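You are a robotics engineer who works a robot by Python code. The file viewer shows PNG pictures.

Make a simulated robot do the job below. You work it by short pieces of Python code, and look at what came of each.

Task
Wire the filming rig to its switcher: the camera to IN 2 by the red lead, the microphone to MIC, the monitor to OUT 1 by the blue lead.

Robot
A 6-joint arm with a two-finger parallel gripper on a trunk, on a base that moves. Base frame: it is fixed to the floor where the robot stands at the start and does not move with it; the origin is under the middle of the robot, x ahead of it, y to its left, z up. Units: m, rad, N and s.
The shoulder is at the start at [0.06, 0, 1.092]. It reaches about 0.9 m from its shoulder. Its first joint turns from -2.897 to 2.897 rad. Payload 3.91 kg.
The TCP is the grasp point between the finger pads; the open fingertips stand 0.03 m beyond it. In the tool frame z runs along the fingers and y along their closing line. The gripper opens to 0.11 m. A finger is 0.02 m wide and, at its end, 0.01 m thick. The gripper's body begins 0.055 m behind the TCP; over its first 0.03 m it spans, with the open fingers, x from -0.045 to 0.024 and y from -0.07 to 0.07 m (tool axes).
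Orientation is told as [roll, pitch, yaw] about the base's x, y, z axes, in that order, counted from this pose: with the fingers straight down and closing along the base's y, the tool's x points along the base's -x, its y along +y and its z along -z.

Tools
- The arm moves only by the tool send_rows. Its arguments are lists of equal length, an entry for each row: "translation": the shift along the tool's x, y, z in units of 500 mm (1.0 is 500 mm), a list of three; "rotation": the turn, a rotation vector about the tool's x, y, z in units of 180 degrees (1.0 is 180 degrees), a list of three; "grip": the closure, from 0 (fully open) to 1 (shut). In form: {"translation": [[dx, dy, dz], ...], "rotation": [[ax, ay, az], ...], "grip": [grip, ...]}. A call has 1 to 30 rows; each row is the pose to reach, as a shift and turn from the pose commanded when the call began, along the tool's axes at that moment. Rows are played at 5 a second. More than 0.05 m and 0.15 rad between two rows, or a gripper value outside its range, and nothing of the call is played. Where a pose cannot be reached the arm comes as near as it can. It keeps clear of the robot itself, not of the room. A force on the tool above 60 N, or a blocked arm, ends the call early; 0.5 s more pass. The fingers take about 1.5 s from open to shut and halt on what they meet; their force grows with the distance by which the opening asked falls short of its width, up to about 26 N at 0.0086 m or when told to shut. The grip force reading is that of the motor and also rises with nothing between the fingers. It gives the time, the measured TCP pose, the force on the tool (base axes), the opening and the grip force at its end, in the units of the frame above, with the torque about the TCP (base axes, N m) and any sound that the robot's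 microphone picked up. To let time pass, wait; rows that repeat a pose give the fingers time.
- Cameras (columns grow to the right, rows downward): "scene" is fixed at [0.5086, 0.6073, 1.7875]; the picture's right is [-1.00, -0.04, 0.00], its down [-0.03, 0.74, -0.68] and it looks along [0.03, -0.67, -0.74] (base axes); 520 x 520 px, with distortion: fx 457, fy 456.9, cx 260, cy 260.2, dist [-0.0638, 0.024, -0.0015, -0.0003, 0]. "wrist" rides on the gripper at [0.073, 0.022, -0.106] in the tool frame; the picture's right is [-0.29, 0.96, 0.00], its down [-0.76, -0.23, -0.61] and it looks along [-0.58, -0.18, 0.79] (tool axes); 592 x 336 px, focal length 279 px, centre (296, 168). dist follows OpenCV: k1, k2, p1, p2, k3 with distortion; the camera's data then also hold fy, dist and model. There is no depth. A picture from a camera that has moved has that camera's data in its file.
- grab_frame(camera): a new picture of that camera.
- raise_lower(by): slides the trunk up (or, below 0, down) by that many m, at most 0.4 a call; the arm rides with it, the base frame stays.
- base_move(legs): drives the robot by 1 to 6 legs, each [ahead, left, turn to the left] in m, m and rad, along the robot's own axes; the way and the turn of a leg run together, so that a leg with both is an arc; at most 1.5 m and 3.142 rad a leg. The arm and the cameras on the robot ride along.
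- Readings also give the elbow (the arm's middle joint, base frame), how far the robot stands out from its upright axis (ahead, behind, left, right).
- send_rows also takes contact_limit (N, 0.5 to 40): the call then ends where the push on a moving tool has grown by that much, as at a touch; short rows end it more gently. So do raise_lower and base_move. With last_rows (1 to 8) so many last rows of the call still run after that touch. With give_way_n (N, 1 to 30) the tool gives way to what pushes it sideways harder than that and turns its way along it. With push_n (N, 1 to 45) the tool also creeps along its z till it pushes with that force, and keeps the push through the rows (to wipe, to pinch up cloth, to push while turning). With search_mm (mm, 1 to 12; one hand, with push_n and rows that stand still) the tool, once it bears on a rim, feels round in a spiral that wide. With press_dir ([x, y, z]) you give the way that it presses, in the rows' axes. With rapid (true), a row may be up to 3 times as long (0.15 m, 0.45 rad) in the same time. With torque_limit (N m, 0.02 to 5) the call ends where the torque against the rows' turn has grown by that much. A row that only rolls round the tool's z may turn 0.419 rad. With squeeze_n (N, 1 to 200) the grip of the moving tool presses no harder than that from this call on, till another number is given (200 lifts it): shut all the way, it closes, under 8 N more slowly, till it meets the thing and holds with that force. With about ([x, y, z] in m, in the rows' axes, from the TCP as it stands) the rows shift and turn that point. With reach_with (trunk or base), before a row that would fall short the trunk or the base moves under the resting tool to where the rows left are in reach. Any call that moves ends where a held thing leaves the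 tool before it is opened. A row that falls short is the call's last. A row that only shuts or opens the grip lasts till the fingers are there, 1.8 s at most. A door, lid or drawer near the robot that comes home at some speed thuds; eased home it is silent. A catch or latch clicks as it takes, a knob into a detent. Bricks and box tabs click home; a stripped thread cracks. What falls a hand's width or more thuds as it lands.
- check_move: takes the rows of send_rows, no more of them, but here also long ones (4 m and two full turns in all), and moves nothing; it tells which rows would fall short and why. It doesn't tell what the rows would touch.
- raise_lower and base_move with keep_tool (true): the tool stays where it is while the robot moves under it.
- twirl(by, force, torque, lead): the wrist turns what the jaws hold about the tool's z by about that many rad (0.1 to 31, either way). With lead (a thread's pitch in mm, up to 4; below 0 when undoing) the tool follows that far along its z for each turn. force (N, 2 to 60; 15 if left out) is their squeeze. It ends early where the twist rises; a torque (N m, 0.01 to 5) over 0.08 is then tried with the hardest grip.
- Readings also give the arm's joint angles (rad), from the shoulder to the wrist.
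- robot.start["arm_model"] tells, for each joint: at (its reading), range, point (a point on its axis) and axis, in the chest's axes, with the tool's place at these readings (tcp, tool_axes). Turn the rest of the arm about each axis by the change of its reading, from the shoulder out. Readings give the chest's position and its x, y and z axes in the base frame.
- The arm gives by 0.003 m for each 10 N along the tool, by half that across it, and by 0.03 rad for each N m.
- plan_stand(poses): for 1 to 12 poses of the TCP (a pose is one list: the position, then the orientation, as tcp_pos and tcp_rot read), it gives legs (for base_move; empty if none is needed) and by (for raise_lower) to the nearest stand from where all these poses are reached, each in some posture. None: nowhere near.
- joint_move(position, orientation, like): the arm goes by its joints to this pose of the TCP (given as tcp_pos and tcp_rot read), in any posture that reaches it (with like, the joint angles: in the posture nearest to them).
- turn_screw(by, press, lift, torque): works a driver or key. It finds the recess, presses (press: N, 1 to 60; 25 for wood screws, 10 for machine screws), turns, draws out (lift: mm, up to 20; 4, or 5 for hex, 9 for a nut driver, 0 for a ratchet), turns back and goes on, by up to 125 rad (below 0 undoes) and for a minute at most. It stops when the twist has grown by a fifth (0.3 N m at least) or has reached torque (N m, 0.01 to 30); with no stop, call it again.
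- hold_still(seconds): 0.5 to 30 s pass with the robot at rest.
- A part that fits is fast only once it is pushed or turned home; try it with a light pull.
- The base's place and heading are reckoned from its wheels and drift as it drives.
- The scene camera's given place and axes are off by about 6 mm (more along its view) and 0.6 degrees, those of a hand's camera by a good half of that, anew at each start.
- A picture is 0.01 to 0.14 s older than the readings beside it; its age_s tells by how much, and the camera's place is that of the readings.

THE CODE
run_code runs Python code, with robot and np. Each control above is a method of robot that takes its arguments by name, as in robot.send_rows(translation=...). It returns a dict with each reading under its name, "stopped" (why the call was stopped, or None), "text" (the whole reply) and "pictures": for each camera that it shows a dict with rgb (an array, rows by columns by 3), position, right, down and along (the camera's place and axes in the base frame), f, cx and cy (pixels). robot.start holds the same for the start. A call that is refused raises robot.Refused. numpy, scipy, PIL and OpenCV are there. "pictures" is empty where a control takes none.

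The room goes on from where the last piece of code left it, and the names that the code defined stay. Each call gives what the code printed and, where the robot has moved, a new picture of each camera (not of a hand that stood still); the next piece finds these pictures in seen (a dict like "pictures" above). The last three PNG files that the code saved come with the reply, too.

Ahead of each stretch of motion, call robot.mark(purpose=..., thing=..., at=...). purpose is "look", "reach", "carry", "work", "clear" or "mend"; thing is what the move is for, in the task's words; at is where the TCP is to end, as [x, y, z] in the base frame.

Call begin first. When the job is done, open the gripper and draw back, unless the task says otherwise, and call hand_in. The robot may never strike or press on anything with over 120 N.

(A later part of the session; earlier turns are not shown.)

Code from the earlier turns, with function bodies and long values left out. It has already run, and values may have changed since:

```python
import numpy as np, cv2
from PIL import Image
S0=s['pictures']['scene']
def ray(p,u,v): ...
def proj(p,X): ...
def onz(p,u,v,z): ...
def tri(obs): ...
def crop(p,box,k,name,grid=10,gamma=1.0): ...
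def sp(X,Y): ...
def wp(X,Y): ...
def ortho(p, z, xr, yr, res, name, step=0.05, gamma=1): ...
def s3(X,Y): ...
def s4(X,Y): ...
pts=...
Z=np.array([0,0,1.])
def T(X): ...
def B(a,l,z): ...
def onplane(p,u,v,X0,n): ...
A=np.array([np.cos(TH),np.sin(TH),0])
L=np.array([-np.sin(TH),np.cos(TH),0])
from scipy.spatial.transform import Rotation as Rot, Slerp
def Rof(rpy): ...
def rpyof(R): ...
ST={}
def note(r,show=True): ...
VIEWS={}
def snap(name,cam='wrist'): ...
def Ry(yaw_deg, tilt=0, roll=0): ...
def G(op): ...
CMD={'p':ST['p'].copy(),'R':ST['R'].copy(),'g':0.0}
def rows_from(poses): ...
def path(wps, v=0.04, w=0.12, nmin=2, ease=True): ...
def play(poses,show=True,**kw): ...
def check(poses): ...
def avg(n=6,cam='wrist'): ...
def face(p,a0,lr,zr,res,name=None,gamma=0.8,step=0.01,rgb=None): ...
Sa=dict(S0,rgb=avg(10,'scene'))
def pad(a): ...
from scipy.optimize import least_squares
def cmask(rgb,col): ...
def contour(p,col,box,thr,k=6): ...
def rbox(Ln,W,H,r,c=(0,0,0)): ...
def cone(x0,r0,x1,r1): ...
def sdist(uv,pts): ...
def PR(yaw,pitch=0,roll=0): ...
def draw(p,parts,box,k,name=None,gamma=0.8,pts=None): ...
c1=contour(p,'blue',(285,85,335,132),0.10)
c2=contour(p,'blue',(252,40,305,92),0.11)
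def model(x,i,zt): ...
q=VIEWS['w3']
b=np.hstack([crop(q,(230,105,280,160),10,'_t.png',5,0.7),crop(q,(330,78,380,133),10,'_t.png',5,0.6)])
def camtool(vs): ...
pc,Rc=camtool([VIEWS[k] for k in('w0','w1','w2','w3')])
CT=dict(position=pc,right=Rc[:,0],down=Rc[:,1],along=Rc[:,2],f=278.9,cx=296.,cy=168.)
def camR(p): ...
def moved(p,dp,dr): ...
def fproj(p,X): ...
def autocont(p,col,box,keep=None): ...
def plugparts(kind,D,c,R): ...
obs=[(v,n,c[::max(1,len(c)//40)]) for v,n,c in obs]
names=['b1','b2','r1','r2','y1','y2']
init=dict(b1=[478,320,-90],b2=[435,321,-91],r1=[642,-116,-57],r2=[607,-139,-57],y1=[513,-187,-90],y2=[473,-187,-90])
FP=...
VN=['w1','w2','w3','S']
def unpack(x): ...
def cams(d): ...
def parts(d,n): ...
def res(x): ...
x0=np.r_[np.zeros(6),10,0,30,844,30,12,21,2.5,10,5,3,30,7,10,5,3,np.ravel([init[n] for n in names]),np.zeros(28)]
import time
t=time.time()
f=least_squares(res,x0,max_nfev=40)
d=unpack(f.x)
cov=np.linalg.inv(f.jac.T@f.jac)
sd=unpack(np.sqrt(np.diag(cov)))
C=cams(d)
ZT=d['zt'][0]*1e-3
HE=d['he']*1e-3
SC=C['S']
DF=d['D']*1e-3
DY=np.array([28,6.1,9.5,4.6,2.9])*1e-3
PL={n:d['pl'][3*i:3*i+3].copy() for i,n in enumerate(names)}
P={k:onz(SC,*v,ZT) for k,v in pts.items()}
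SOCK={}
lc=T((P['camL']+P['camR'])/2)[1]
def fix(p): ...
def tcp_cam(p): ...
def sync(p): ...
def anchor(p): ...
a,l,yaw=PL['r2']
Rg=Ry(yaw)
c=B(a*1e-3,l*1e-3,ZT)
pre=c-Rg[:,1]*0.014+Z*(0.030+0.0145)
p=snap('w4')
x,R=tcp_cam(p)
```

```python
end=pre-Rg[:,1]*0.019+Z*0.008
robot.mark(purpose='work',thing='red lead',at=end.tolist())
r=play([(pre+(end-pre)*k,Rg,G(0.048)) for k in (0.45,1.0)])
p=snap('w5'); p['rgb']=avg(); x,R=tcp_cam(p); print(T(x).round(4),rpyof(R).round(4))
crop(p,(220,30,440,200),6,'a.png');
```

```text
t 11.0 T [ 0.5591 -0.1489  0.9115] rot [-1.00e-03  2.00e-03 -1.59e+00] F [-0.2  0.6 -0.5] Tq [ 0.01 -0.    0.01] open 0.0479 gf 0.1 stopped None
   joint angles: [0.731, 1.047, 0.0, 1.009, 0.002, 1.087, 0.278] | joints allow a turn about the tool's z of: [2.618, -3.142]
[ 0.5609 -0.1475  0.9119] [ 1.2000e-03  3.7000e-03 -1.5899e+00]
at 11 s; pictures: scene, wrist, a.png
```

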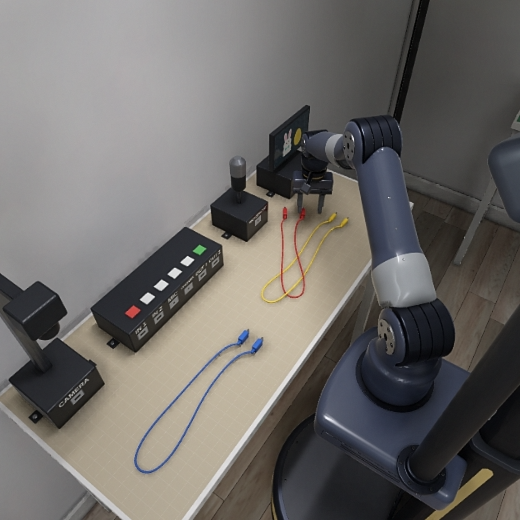

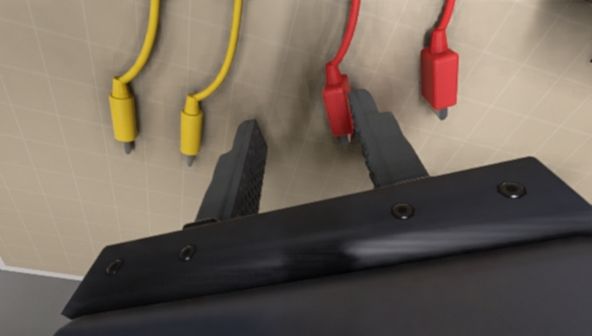

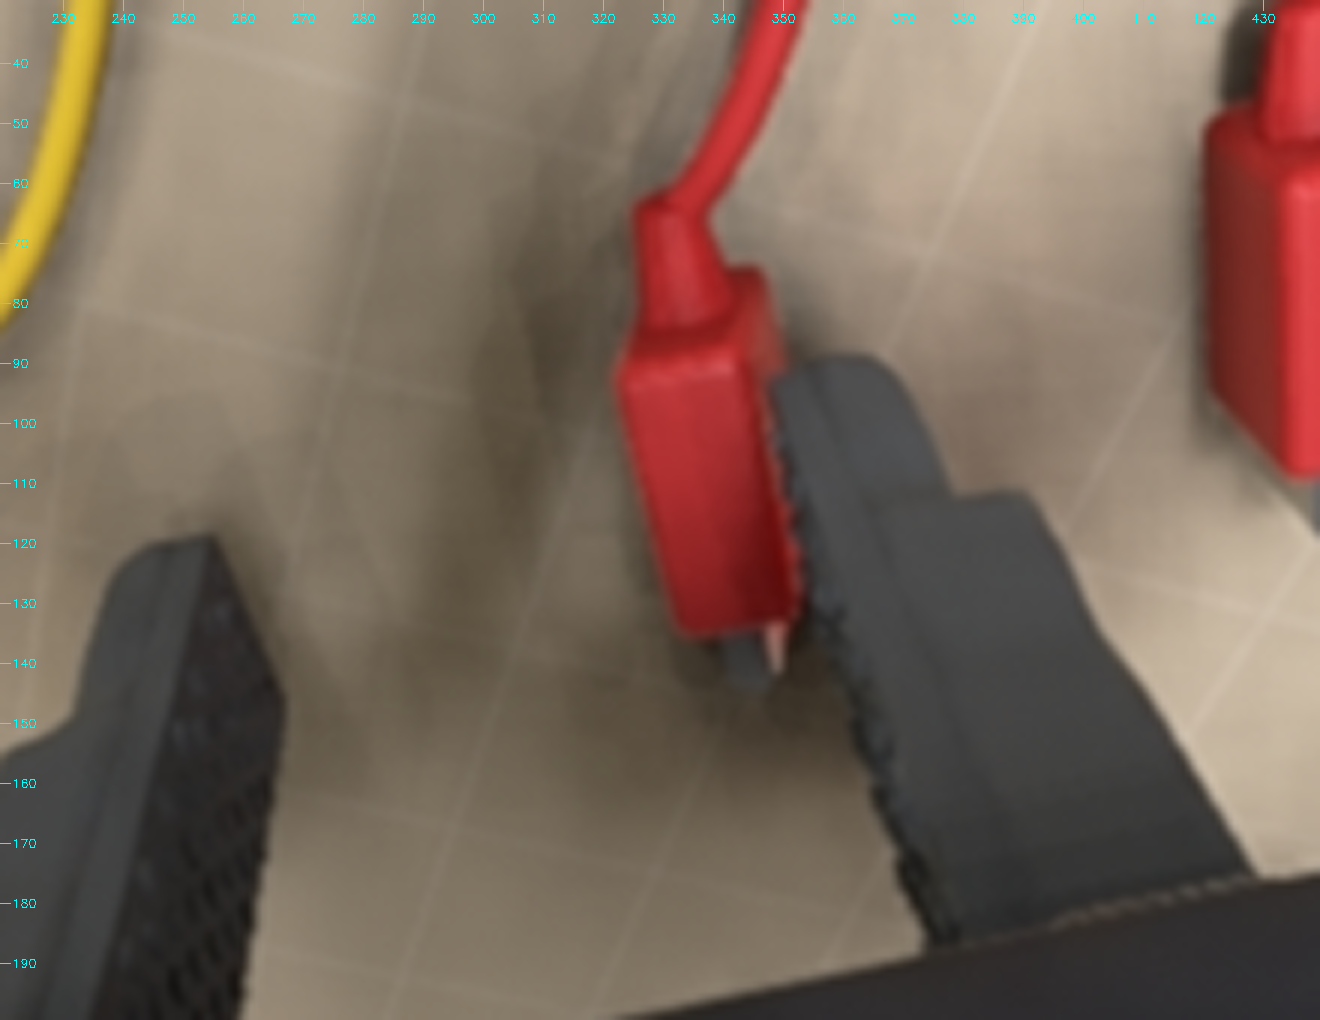

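```python
def fitplug(p,kind,c,x0,free=(0,1,3,5),ontable=True,dil=-0.2,D=None,prior=None):
    # x: a,l,z (mm), yaw,pitch,roll (deg)
    cam=fix(p); x0=np.array(x0,float); free=list(free); D=(DF if kind=='flat' else DY) if D is None else D
    def mk(y):
        x=x0.copy(); x[free]=y; R=PR(*x[3:]); 
        if ontable:
            ps=plugparts(kind,D,np.zeros(3),R); x[2]=(ZT-ps[0][:,2].min())*1e3
        return x,plugparts(kind,D,B(*x[:3]*1e-3),R)
    def res(y):
        x,ps=mk(y); return np.minimum(*[sdist(fproj(cam,X),c) for X in ps])-dil
    f=least_squares(res,x0[free],loss='cauchy',f_scale=0.5)
    x,ps=mk(f.x); return x,ps,np.median(np.abs(f.fun))
p=VIEWS['w5']; c=autocont(p,'red',(315,66,360,140)); c=c[~((c[:,0]>343)&(c[:,1]>88))]
for r0 in (10,30):
    x,ps,e=fitplug(p,'flat',c,[578,-139,0,-58,0,r0]); print(x.round(1),e)
draw(fix(p),ps,(300,50,380,160),10,'a.png',pts=c);
tp,R=tcp_cam(p); print((R.T@(B(*x[:3]*1e-3)-tp)*1e3).round(1))
```

```text
[ 578.7 -138.4  870.5  -59.1    0.    12.8] 0.20527869283694572
[ 578.7 -138.4  870.5  -59.1    0.    12.8] 0.20527835967532299
[-1.6 19.9 41.4]
at 11 s; pictures: _t.png, a.png
```

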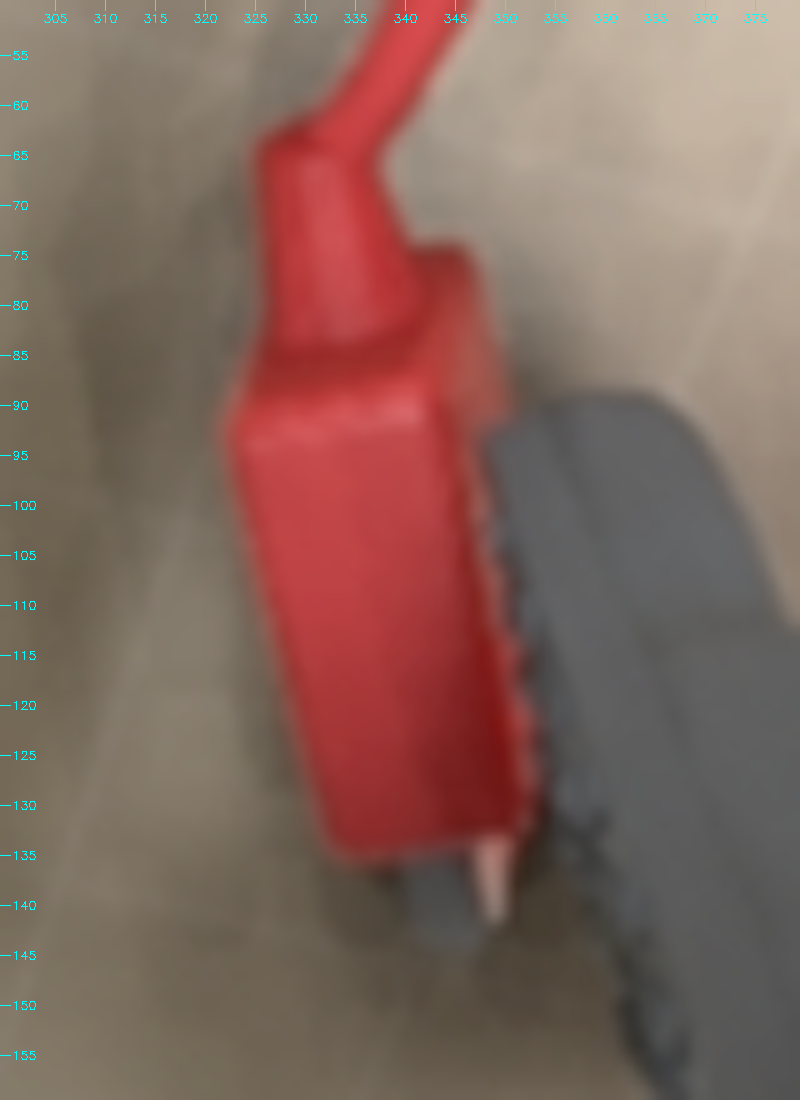

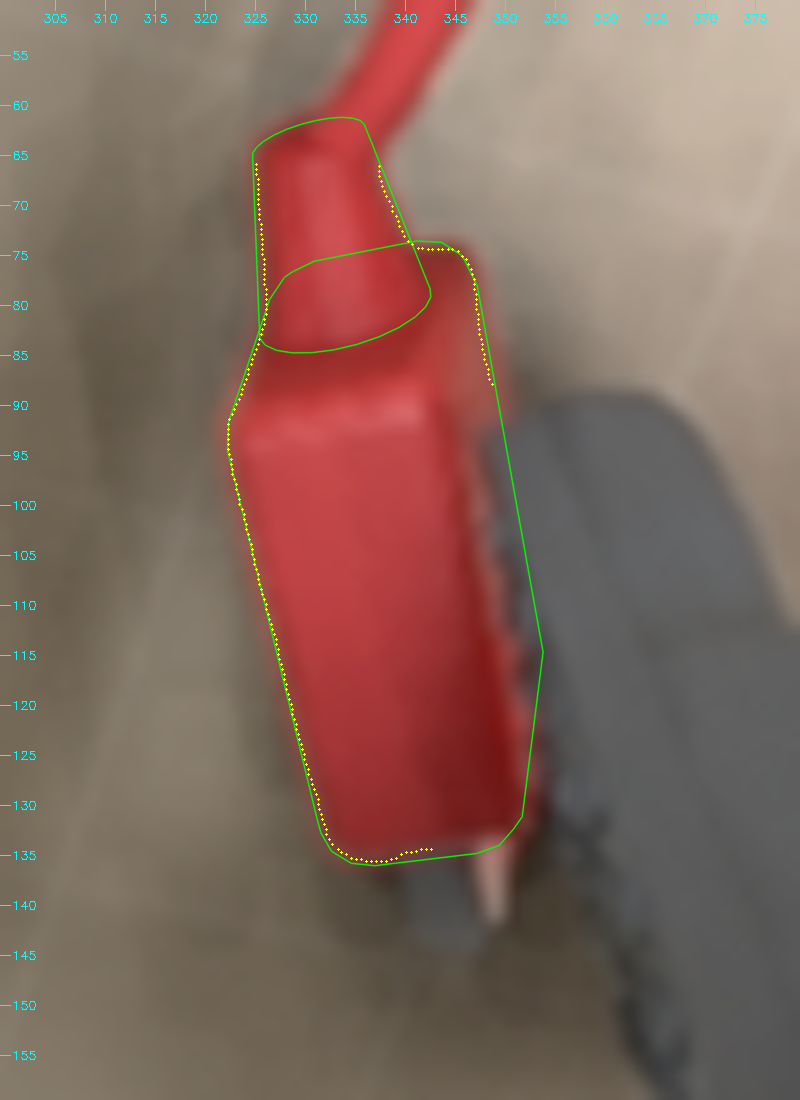

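```python
anchor(VIEWS['w5'])
Rg=Ry(-59.0)
cp=B(x[0]*1e-3,x[1]*1e-3,ZT)+Rg[:,1]*0.0025
OP=0.032
hov=cp+Rg[:,1]*(-0.006+0.0035+OP/2+0.0005)+Rg[:,0]*0.0025+Z*(0.030+0.0255)
robot.mark(purpose='mend',thing='red lead',at=hov.tolist())
p0=CMD['p'].copy()
r=play([(p0+(hov-p0)*k+Z*dz,Rg,G(o)) for k,dz,o in ((0.2,0.002,0.042),(0.55,0.002,0.035),(0.85,0.001,OP),(1,0,OP))])
p=snap('w6'); p['rgb']=avg(); tp,R=tcp_cam(p); print(T(tp).round(4),rpyof(R).round(4),T(hov).round(4))
crop(p,(220,30,440,200),6,'a.png');
```

```text
t 12.2 T [ 0.5904 -0.1283  0.9146] rot [-1.000e-03 -1.000e-03 -1.598e+00] F [-0.  -0.5  0.2] Tq [-0.03 -0.01 -0.01] open 0.0317 gf 0.0 stopped None
   joint angles: [0.668, 1.063, 0.0, 0.963, -0.002, 1.114, 0.349] | joints allow a turn about the tool's z of: [2.618, -3.316]
[ 0.5912 -0.1256  0.9139] [-1.3000e-03 -4.0000e-04 -1.5939e+00] [ 0.5915 -0.1277  0.9148]
at 12 s; pictures: scene, wrist, a.png
```

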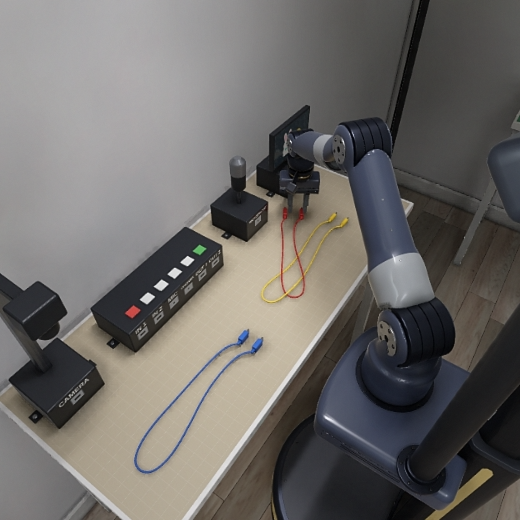

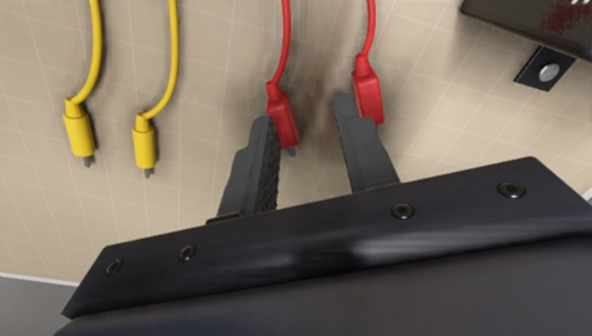

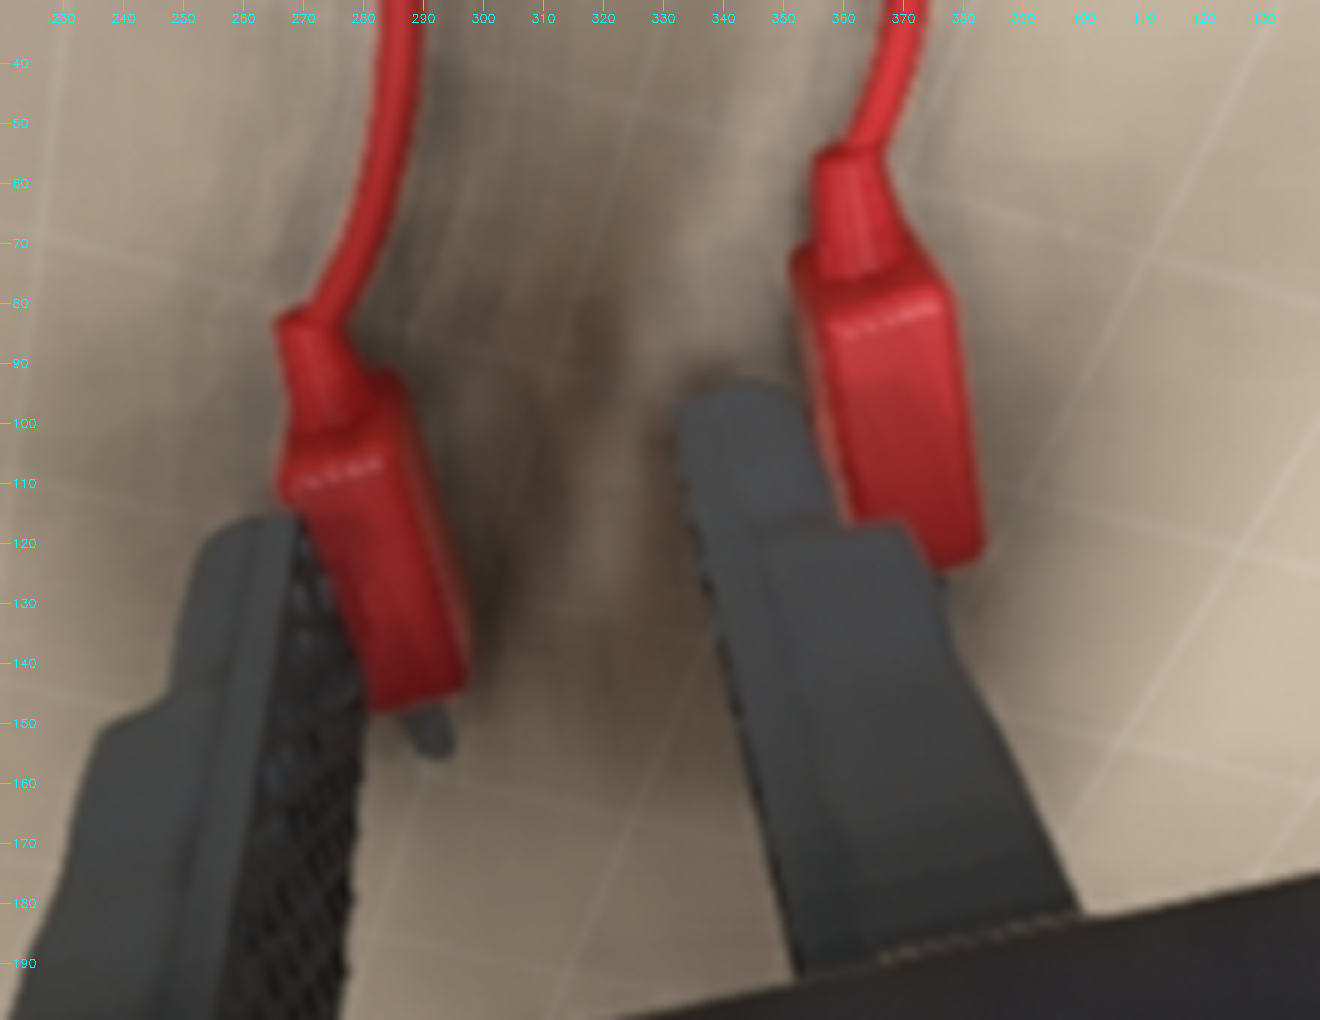

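```python
p=VIEWS['w6']; c=autocont(p,'red',(260,84,302,152)); c=c[~((c[:,0]<284)&(c[:,1]>112))]
x,ps,e=fitplug(p,'flat',c,[581,-137,0,-58,0,0]); print(x.round(1),e)
tp,R=tcp_cam(p); print((R.T@(B(*x[:3]*1e-3)-tp)*1e3).round(1))
x,ps,e=fitplug(p,'flat',c,[581,-137,0,-58,0,0],free=(0,1,3)); print(x.round(1),e)
print((R.T@(B(*x[:3]*1e-3)-tp)*1e3).round(1))
def fingers(p,op):
    tp,R=tcp_cam(p); out=[]
    for sy in(-1,1):
        X=np.array([[sx*0.0096,sy*(op/2+0.00093+t),z] for sx in(-1,1) for t in(0,0.004) for z in(0.03,0.02)])
        out.append(X@R.T+tp)
    return out
draw(fix(p),ps+fingers(p,0.0317),(245,70,365,165),10,'a.png',pts=c);
```

```text
[ 580.4 -134.7  870.2  -61.4    0.    -1.6] 0.21131077207086263
[ -2.2 -13.9  43.7]
[ 580.5 -135.2  870.2  -61.7    0.     0. ] 0.2084864777887276
[ -2.6 -14.1  43.8]
at 12 s; pictures: _t.png, a.png
```

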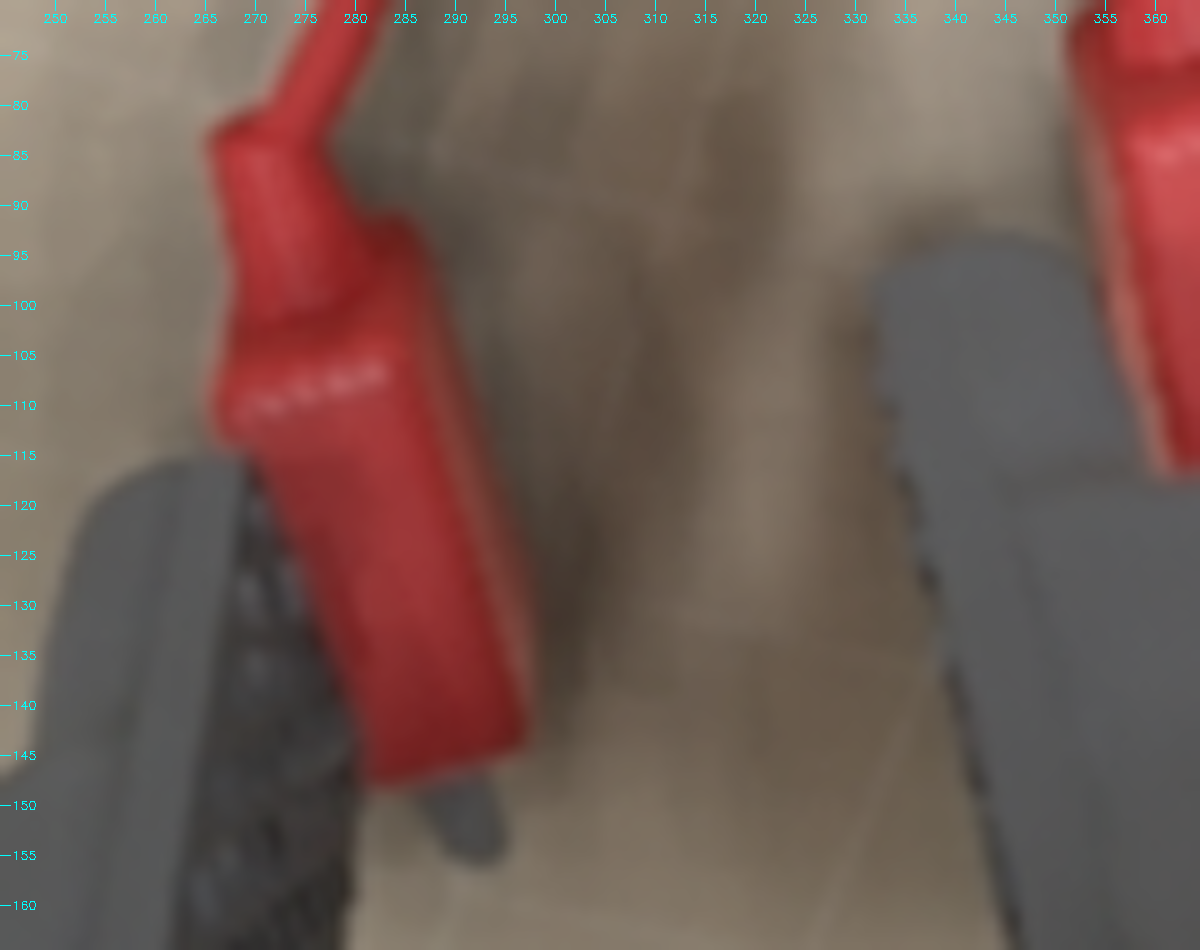

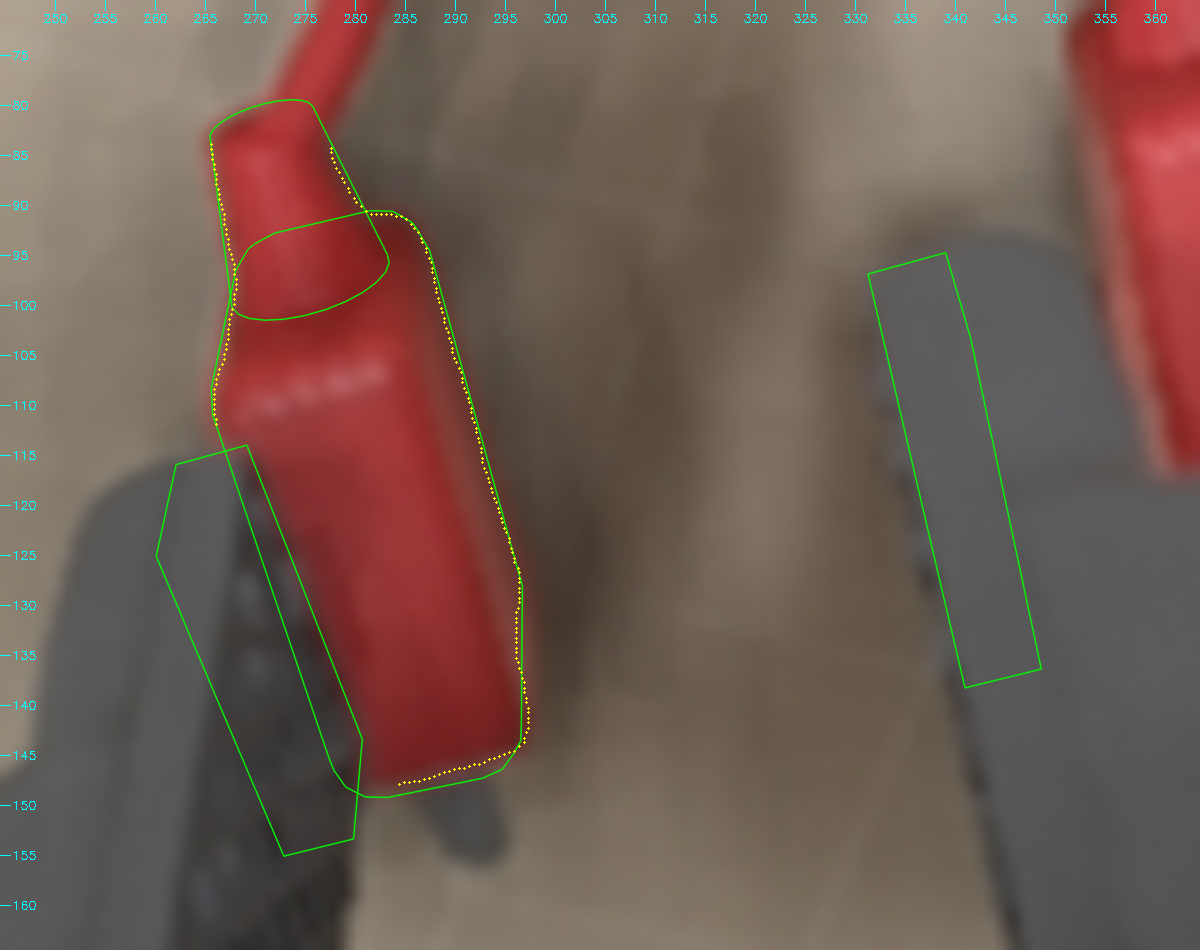

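```python
Rg=Ry(-60.5); yv=Rg[:,1]; p0=CMD['p'].copy()
arc=[(-3.5,20.7)]+[(20.5*np.sin(t),20.5*np.cos(t)) for t in np.radians([2,14,26,38,50])]
poses=[(p0-yv*(s_+3.5)*1e-3+Z*(h-24.7)*1e-3,Rg,G(OP)) for s_,h in arc]
robot.mark(purpose='work',thing='red lead',at=poses[-1][0].tolist())
r=play(poses)
p=snap('w7'); p['rgb']=avg(); tp,R=tcp_cam(p); print(T(tp).round(4),rpyof(R).round(4),T(CMD['p']).round(4))
crop(p,(220,30,440,200),6,'a.png');
```

```text
t 13.8 T [ 0.574  -0.1377  0.9024] rot [-4.000e-03  1.000e-03 -1.621e+00] F [-0.4 -0.9  0. ] Tq [ 0.03 -0.01  0.  ] open 0.0317 gf 0.1 stopped None
   joint angles: [0.698, 1.068, 0.0, 0.995, -0.002, 1.08, 0.342] | joints allow a turn about the tool's z of: [2.618, -3.316]
[ 0.5739 -0.1365  0.9021] [-0.0026  0.0022 -1.6196] [ 0.5748 -0.1372  0.9032]
at 14 s; pictures: scene, wrist, a.png
```

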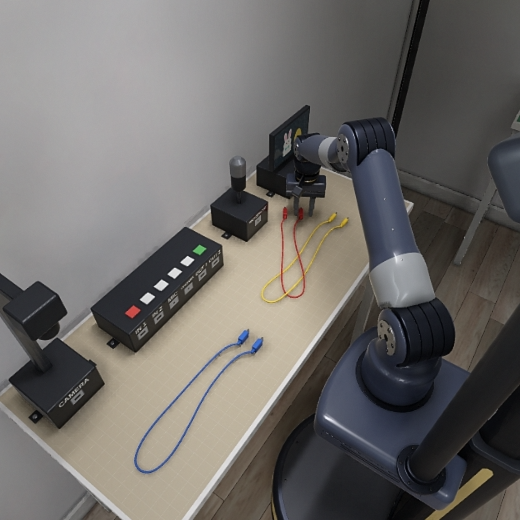

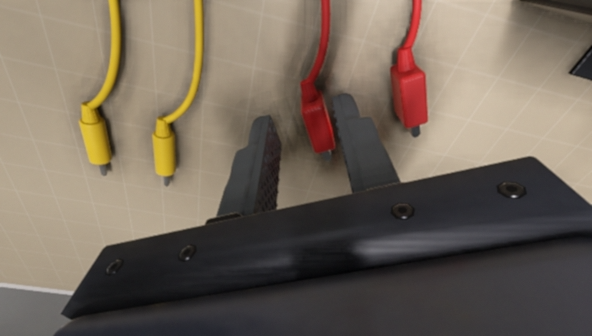

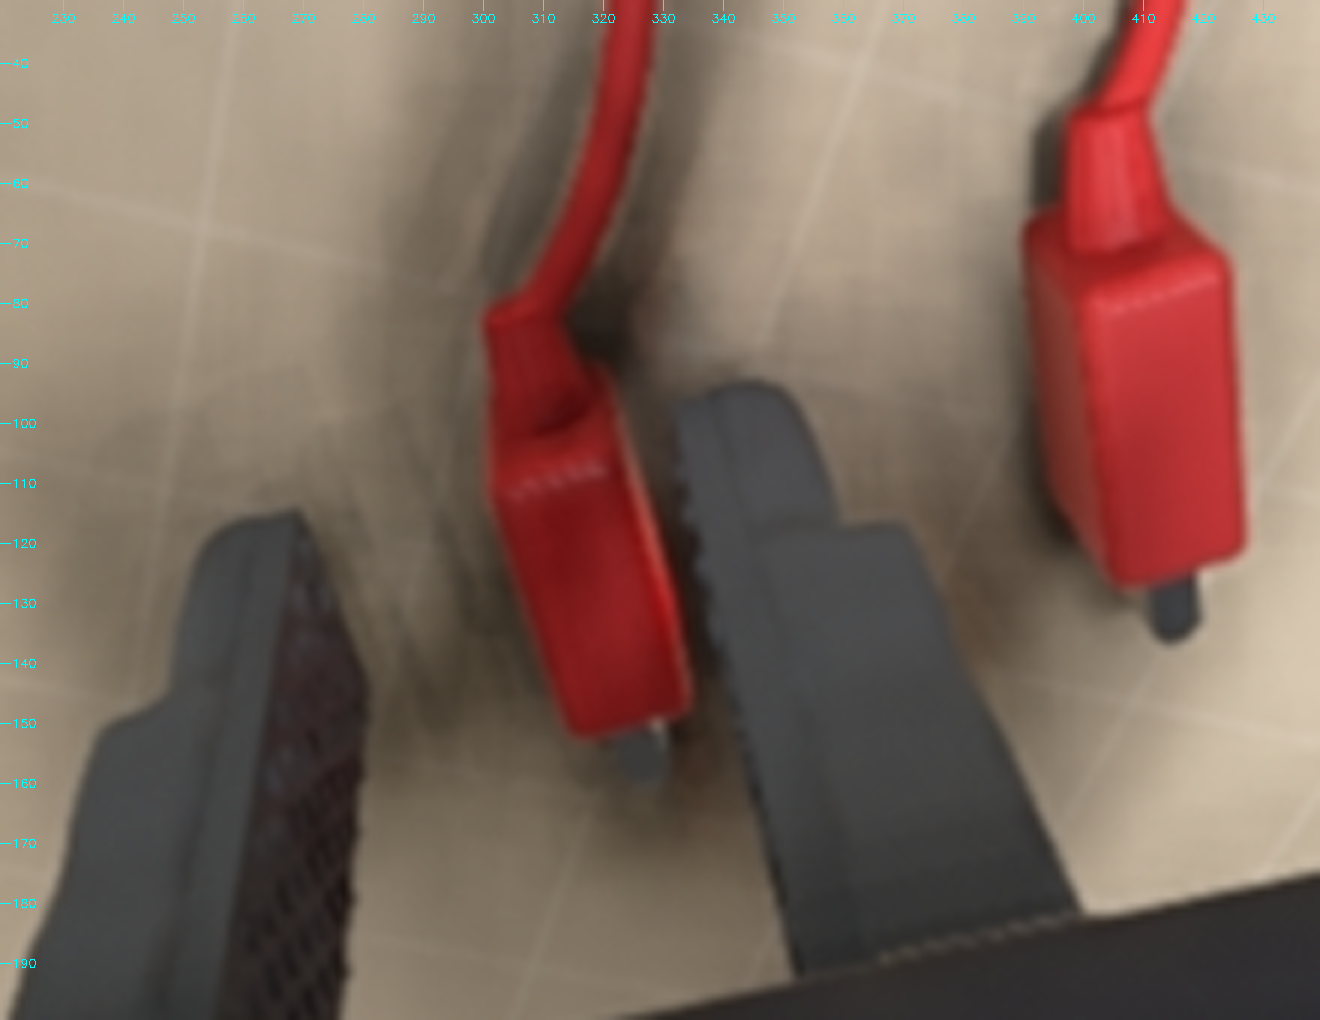

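```python
p=VIEWS['w7']; c=autocont(p,'red',(295,84,338,156))
x,ps,e=fitplug(p,'flat',c,[581,-137,0,-58,0,0]); print(x.round(1),e)
tp,R=tcp_cam(p); print((R.T@(B(*x[:3]*1e-3)-tp)*1e3).round(1))
for k,box in [('w3',(322,20,362,92)),('w4',(380,48,430,130)),('w5',(412,32,465,115)),('w6',(345,58,392,128)),('w7',(383,50,434,132))]:
    q=VIEWS[k]; c=autocont(q,'red',box); x1,ps1,e=fitplug(q,'flat',c,[623.7,-111.4,0,-58.6,0,0],free=(0,1,2,3),ontable=False) if 0 else fitplug(q,'flat',c,[623.7,-111.4,870.2,-58.6,0,0],free=(0,1,2,3),ontable=False,dil=-0.35)
    print(k,x1.round(1),round(e,2))
a=ortho(fix(VIEWS['w6']),ZT+0.011,(0.36,0.50),(-0.50,-0.33),0.0002,None,0.01)
b=ortho(fix(VIEWS['w7']),ZT+0.011,(0.36,0.50),(-0.50,-0.33),0.0002,None,0.01)
Image.fromarray(np.hstack([a,b])).save('a.png')
```

```text
[ 581.1 -135.4  870.3  -59.1    0.     3.2] 0.33733981046659095
[-2.6  6.9 31.7]
w3 [ 624.1 -111.3  870.   -58.5    0.     0. ] 0.12
w4 [ 623.2 -110.7  871.   -57.9    0.     0. ] 0.29
w5 [ 623.9 -110.   869.6  -57.8    0.     0. ] 0.22
w6 [ 624.9 -109.9  865.8  -56.8    0.     0. ] 0.26
w7 [ 622.3 -110.5  869.2  -58.1    0.     0. ] 0.24
at 14 s; pictures: a.png
```

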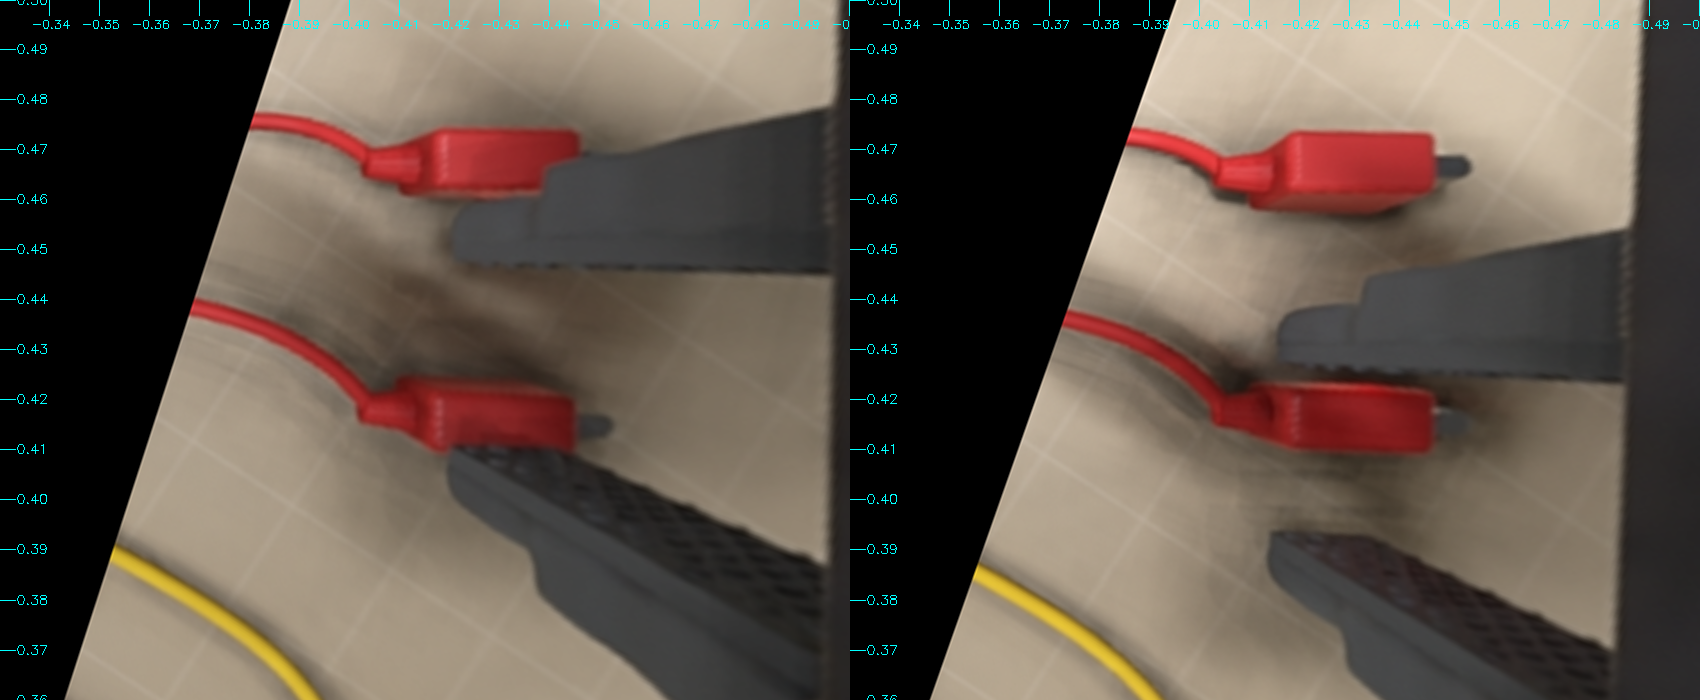

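```python
p0=CMD['p'].copy()
poses=[(p0+yv*y*1e-3+Z*z*1e-3,Rg,G(OP)) for y,z in ((5,6),(13,12),(20,12.5),(21.7,11))]
robot.mark(purpose='mend',thing='red lead',at=(poses[-1][0]-Z*0.003).tolist())
r=play(poses)
p0=CMD['p'].copy()
r=play([(p0-Z*0.0008*k,Rg,G(OP)) for k in range(1,10)],contact_limit=3)
p=snap('w8'); p['rgb']=avg(); tp,R=tcp_cam(p); print(T(tp).round(4),rpyof(R).round(4),T(CMD['p']).round(4))
crop(p,(220,30,440,200),6,'a.png');
```

```text
t 14.8 T [ 0.5918 -0.1275  0.9148] rot [-4.000e-03  1.000e-03 -1.621e+00] F [-0.3  0.3  0.2] Tq [-0.03  0.03  0.  ] open 0.0317 gf 0.2 stopped None
   joint angles: [0.667, 1.068, 0.0, 0.955, -0.003, 1.121, 0.375] | joints allow a turn about the tool's z of: [2.618, -3.316]
t 16.7 T [ 0.5932 -0.1272  0.911 ] rot [-4.000e-03  1.000e-03 -1.621e+00] F [0.7 0.2 0.3] Tq [ 0.02 -0.03 -0.02] open 0.0317 gf 0.1 stopped stopped in row 7: the force on the tool changed by as much as was asked; the commanded pose now lies on the row's line, as far along as the tool got
   joint angles: [0.665, 1.073, 0.0, 0.955, -0.002, 1.115, 0.377] | joints allow a turn about the tool's z of: [2.618, -3.316] | stopped in row 7: the force on the tool changed by as much as was asked; the commanded pose now lies on the row's line, as far along as the tool got
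[ 0.5928 -0.1262  0.9098] [-1.5000e-03  5.0000e-04 -1.6197e+00] [ 0.5932 -0.1272  0.911 ]
at 17 s; pictures: scene, wrist, a.png
```

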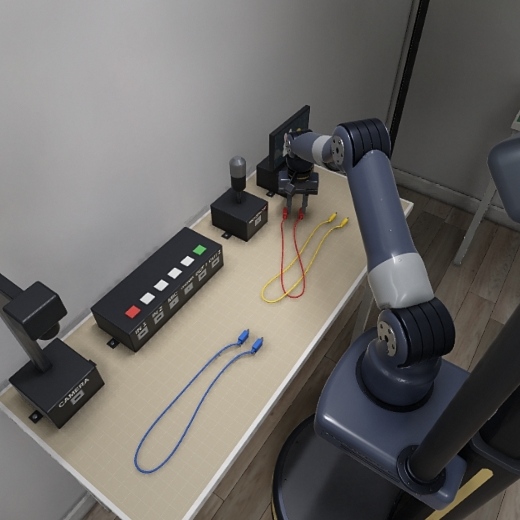

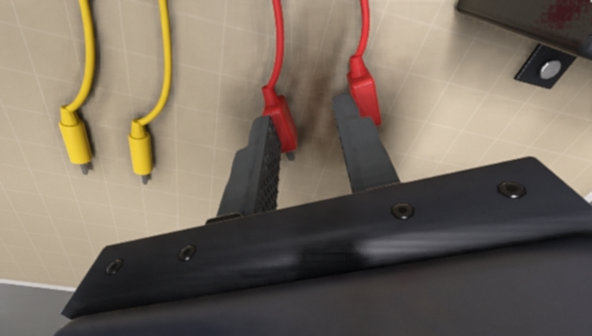

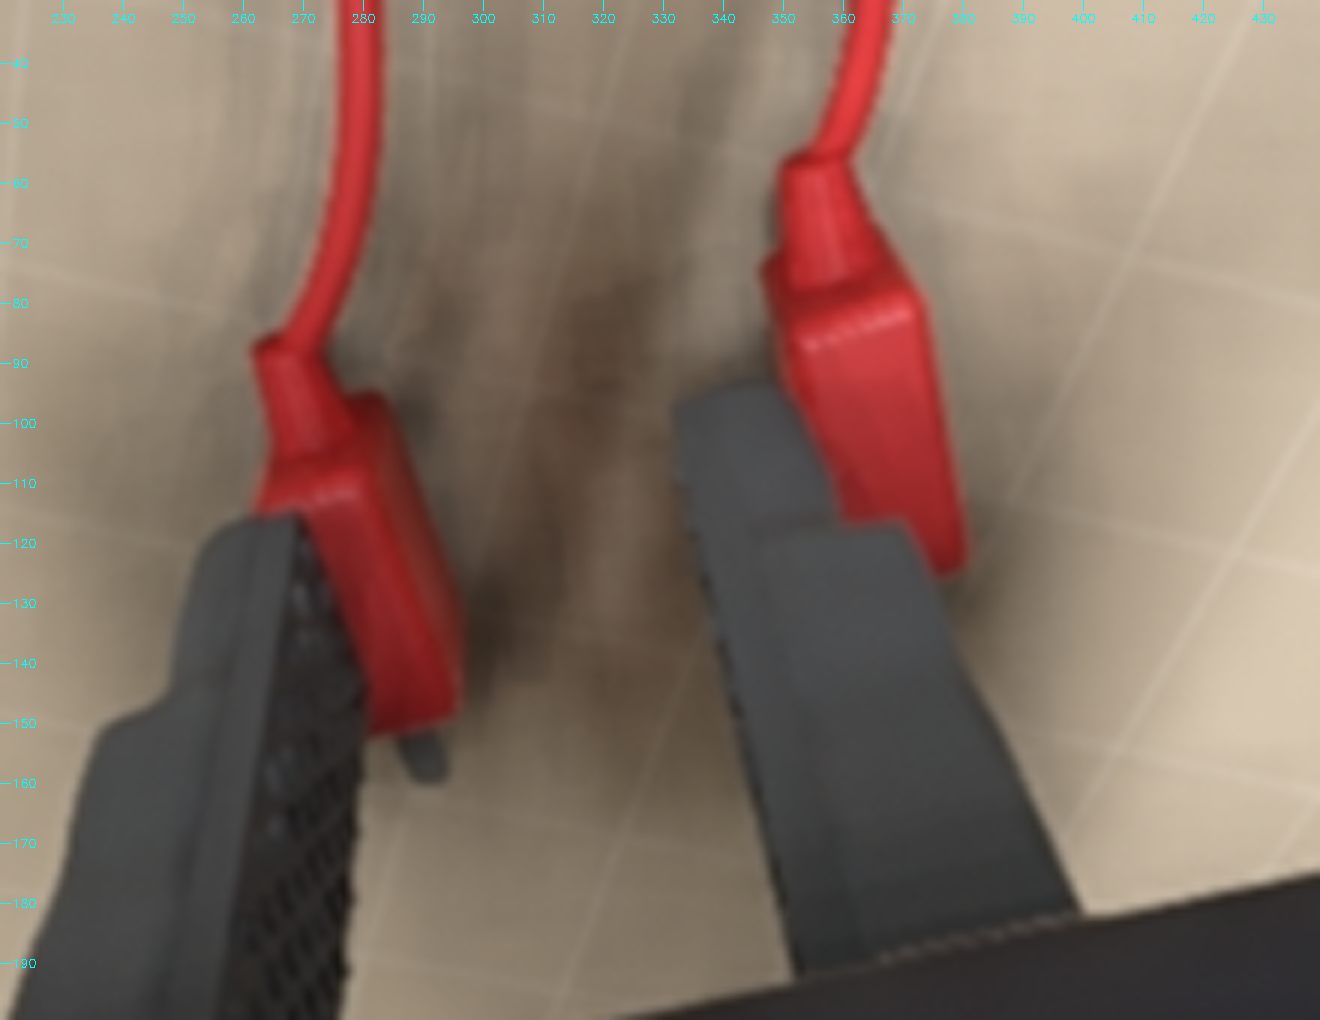

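```python
p=VIEWS['w8']; c=autocont(p,'red',(256,88,302,156)); c=c[~((c[:,0]<284)&(c[:,1]>112))]
x,ps,e=fitplug(p,'flat',c,[581,-137,0,-58,0,0],free=(0,1,3)); tp,R=tcp_cam(p); rel=R.T@(B(*x[:3]*1e-3)-tp)*1e3; print(x.round(1),rel.round(1))
CMD['R']=Rg; CMD['p']=(tp+ST['p'])/2
s0=rel[1]-5.9+16.8; print('s0',s0)
p0=CMD['p'].copy(); rad=np.hypot(s0,21)
ss=[s0,s0]+list(np.linspace(s0,8,7)[1:])
poses=[(p0-yv*(s_-s0)*1e-3+Z*(min(np.sqrt(rad**2-s_**2),21)-21-0.8)*1e-3,Rg,G(OP)) for s_ in ss]
robot.mark(purpose='work',thing='red lead',at=poses[-1][0].tolist())
r=play(poses,push_n=5)
p=snap('w9'); p['rgb']=avg(); tp,R=tcp_cam(p); print(T(tp).round(4),rpyof(R).round(4),T(CMD['p']).round(4))
crop(p,(220,30,440,200),6,'a.png');
```

```text
[ 581.3 -136.2  870.2  -60.2    0.     0. ] [ -3.  -14.9  39.6]
s0 -4.0371426785666
t 18.6 T [ 0.5831 -0.1326  0.9105] rot [-0.007  0.    -1.619] F [-1.8 -0.2  5.1] Tq [-0.04  0.13 -0.01] open 0.0319 gf 1.0 stopped None
   joint angles: [0.682, 1.065, 0.0, 0.976, -0.005, 1.101, 0.36] | joints allow a turn about the tool's z of: [2.618, -3.316]
[ 0.5833 -0.132   0.9103] [-6.6000e-03  5.0000e-04 -1.6186e+00] [ 0.5831 -0.1326  0.9105]
at 19 s; pictures: scene, wrist, a.png
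```

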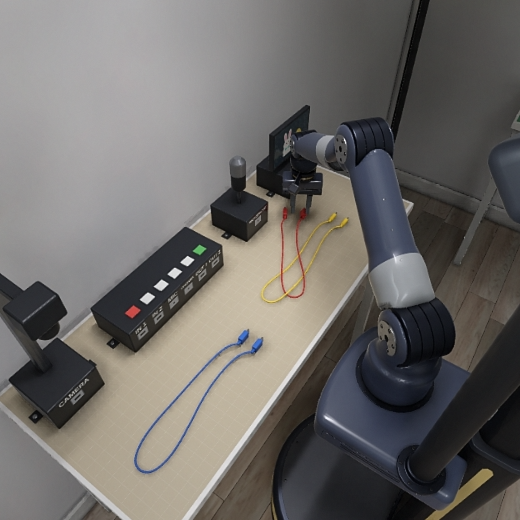

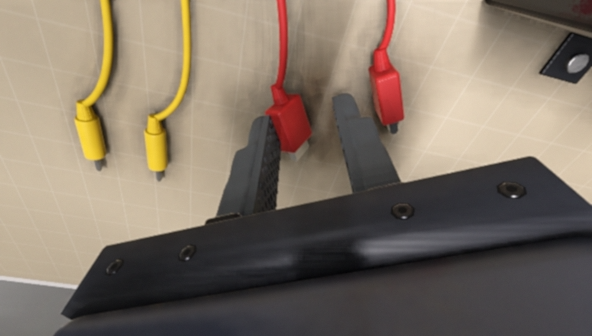

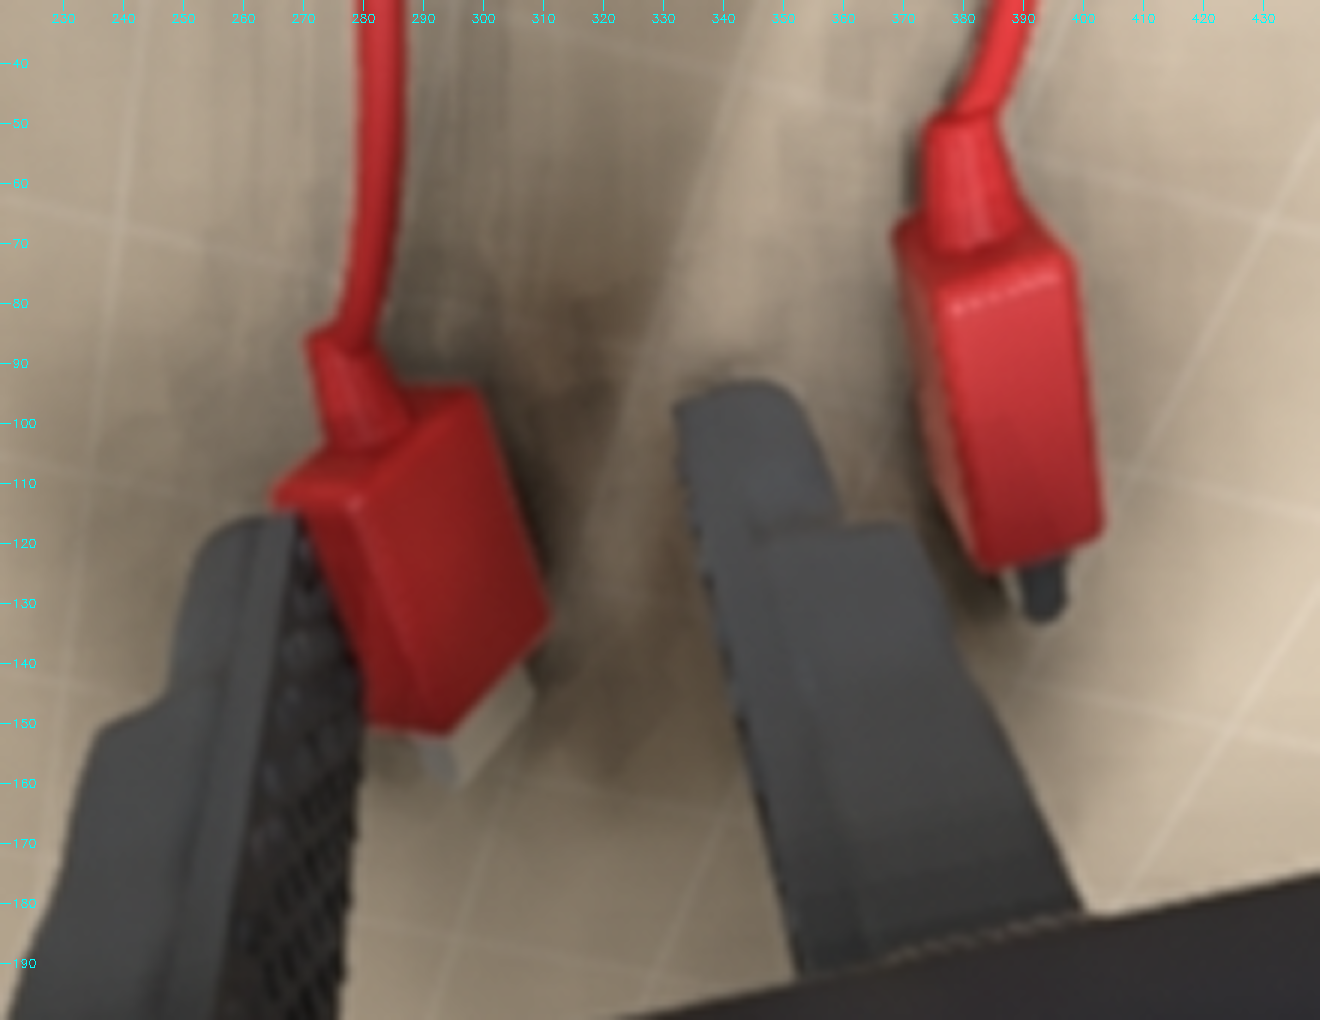

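```python
p=VIEWS['w9']; c=autocont(p,'red',(258,88,316,156)); c=c[~((c[:,0]<284)&(c[:,1]>112))]
x,ps,e=fitplug(p,'flat',c,[572,-140,0,-60,0,30]); tp,R=tcp_cam(p); rel=R.T@(B(*x[:3]*1e-3)-tp)*1e3; print(x.round(1),rel.round(1),e)
S9=robot.grab_frame(camera='scene')['pictures']['scene']
a=crop(S0,(255,195,335,310),8,'_t.png'); b=crop(avg(6,'scene'),(255,195,335,310),8,'_t.png')
Image.fromarray(np.hstack([a,b])).save('b.png')
draw(fix(p),ps+fingers(p,0.0317),(245,70,365,165),10,'a.png',pts=c);
```

```text
[ 575.2 -140.8  869.6  -46.2    0.    48.3] [ -3.7 -11.1  40.7] 1.5948315068427548
at 19 s; pictures: b.png, _t.png, a.png
```

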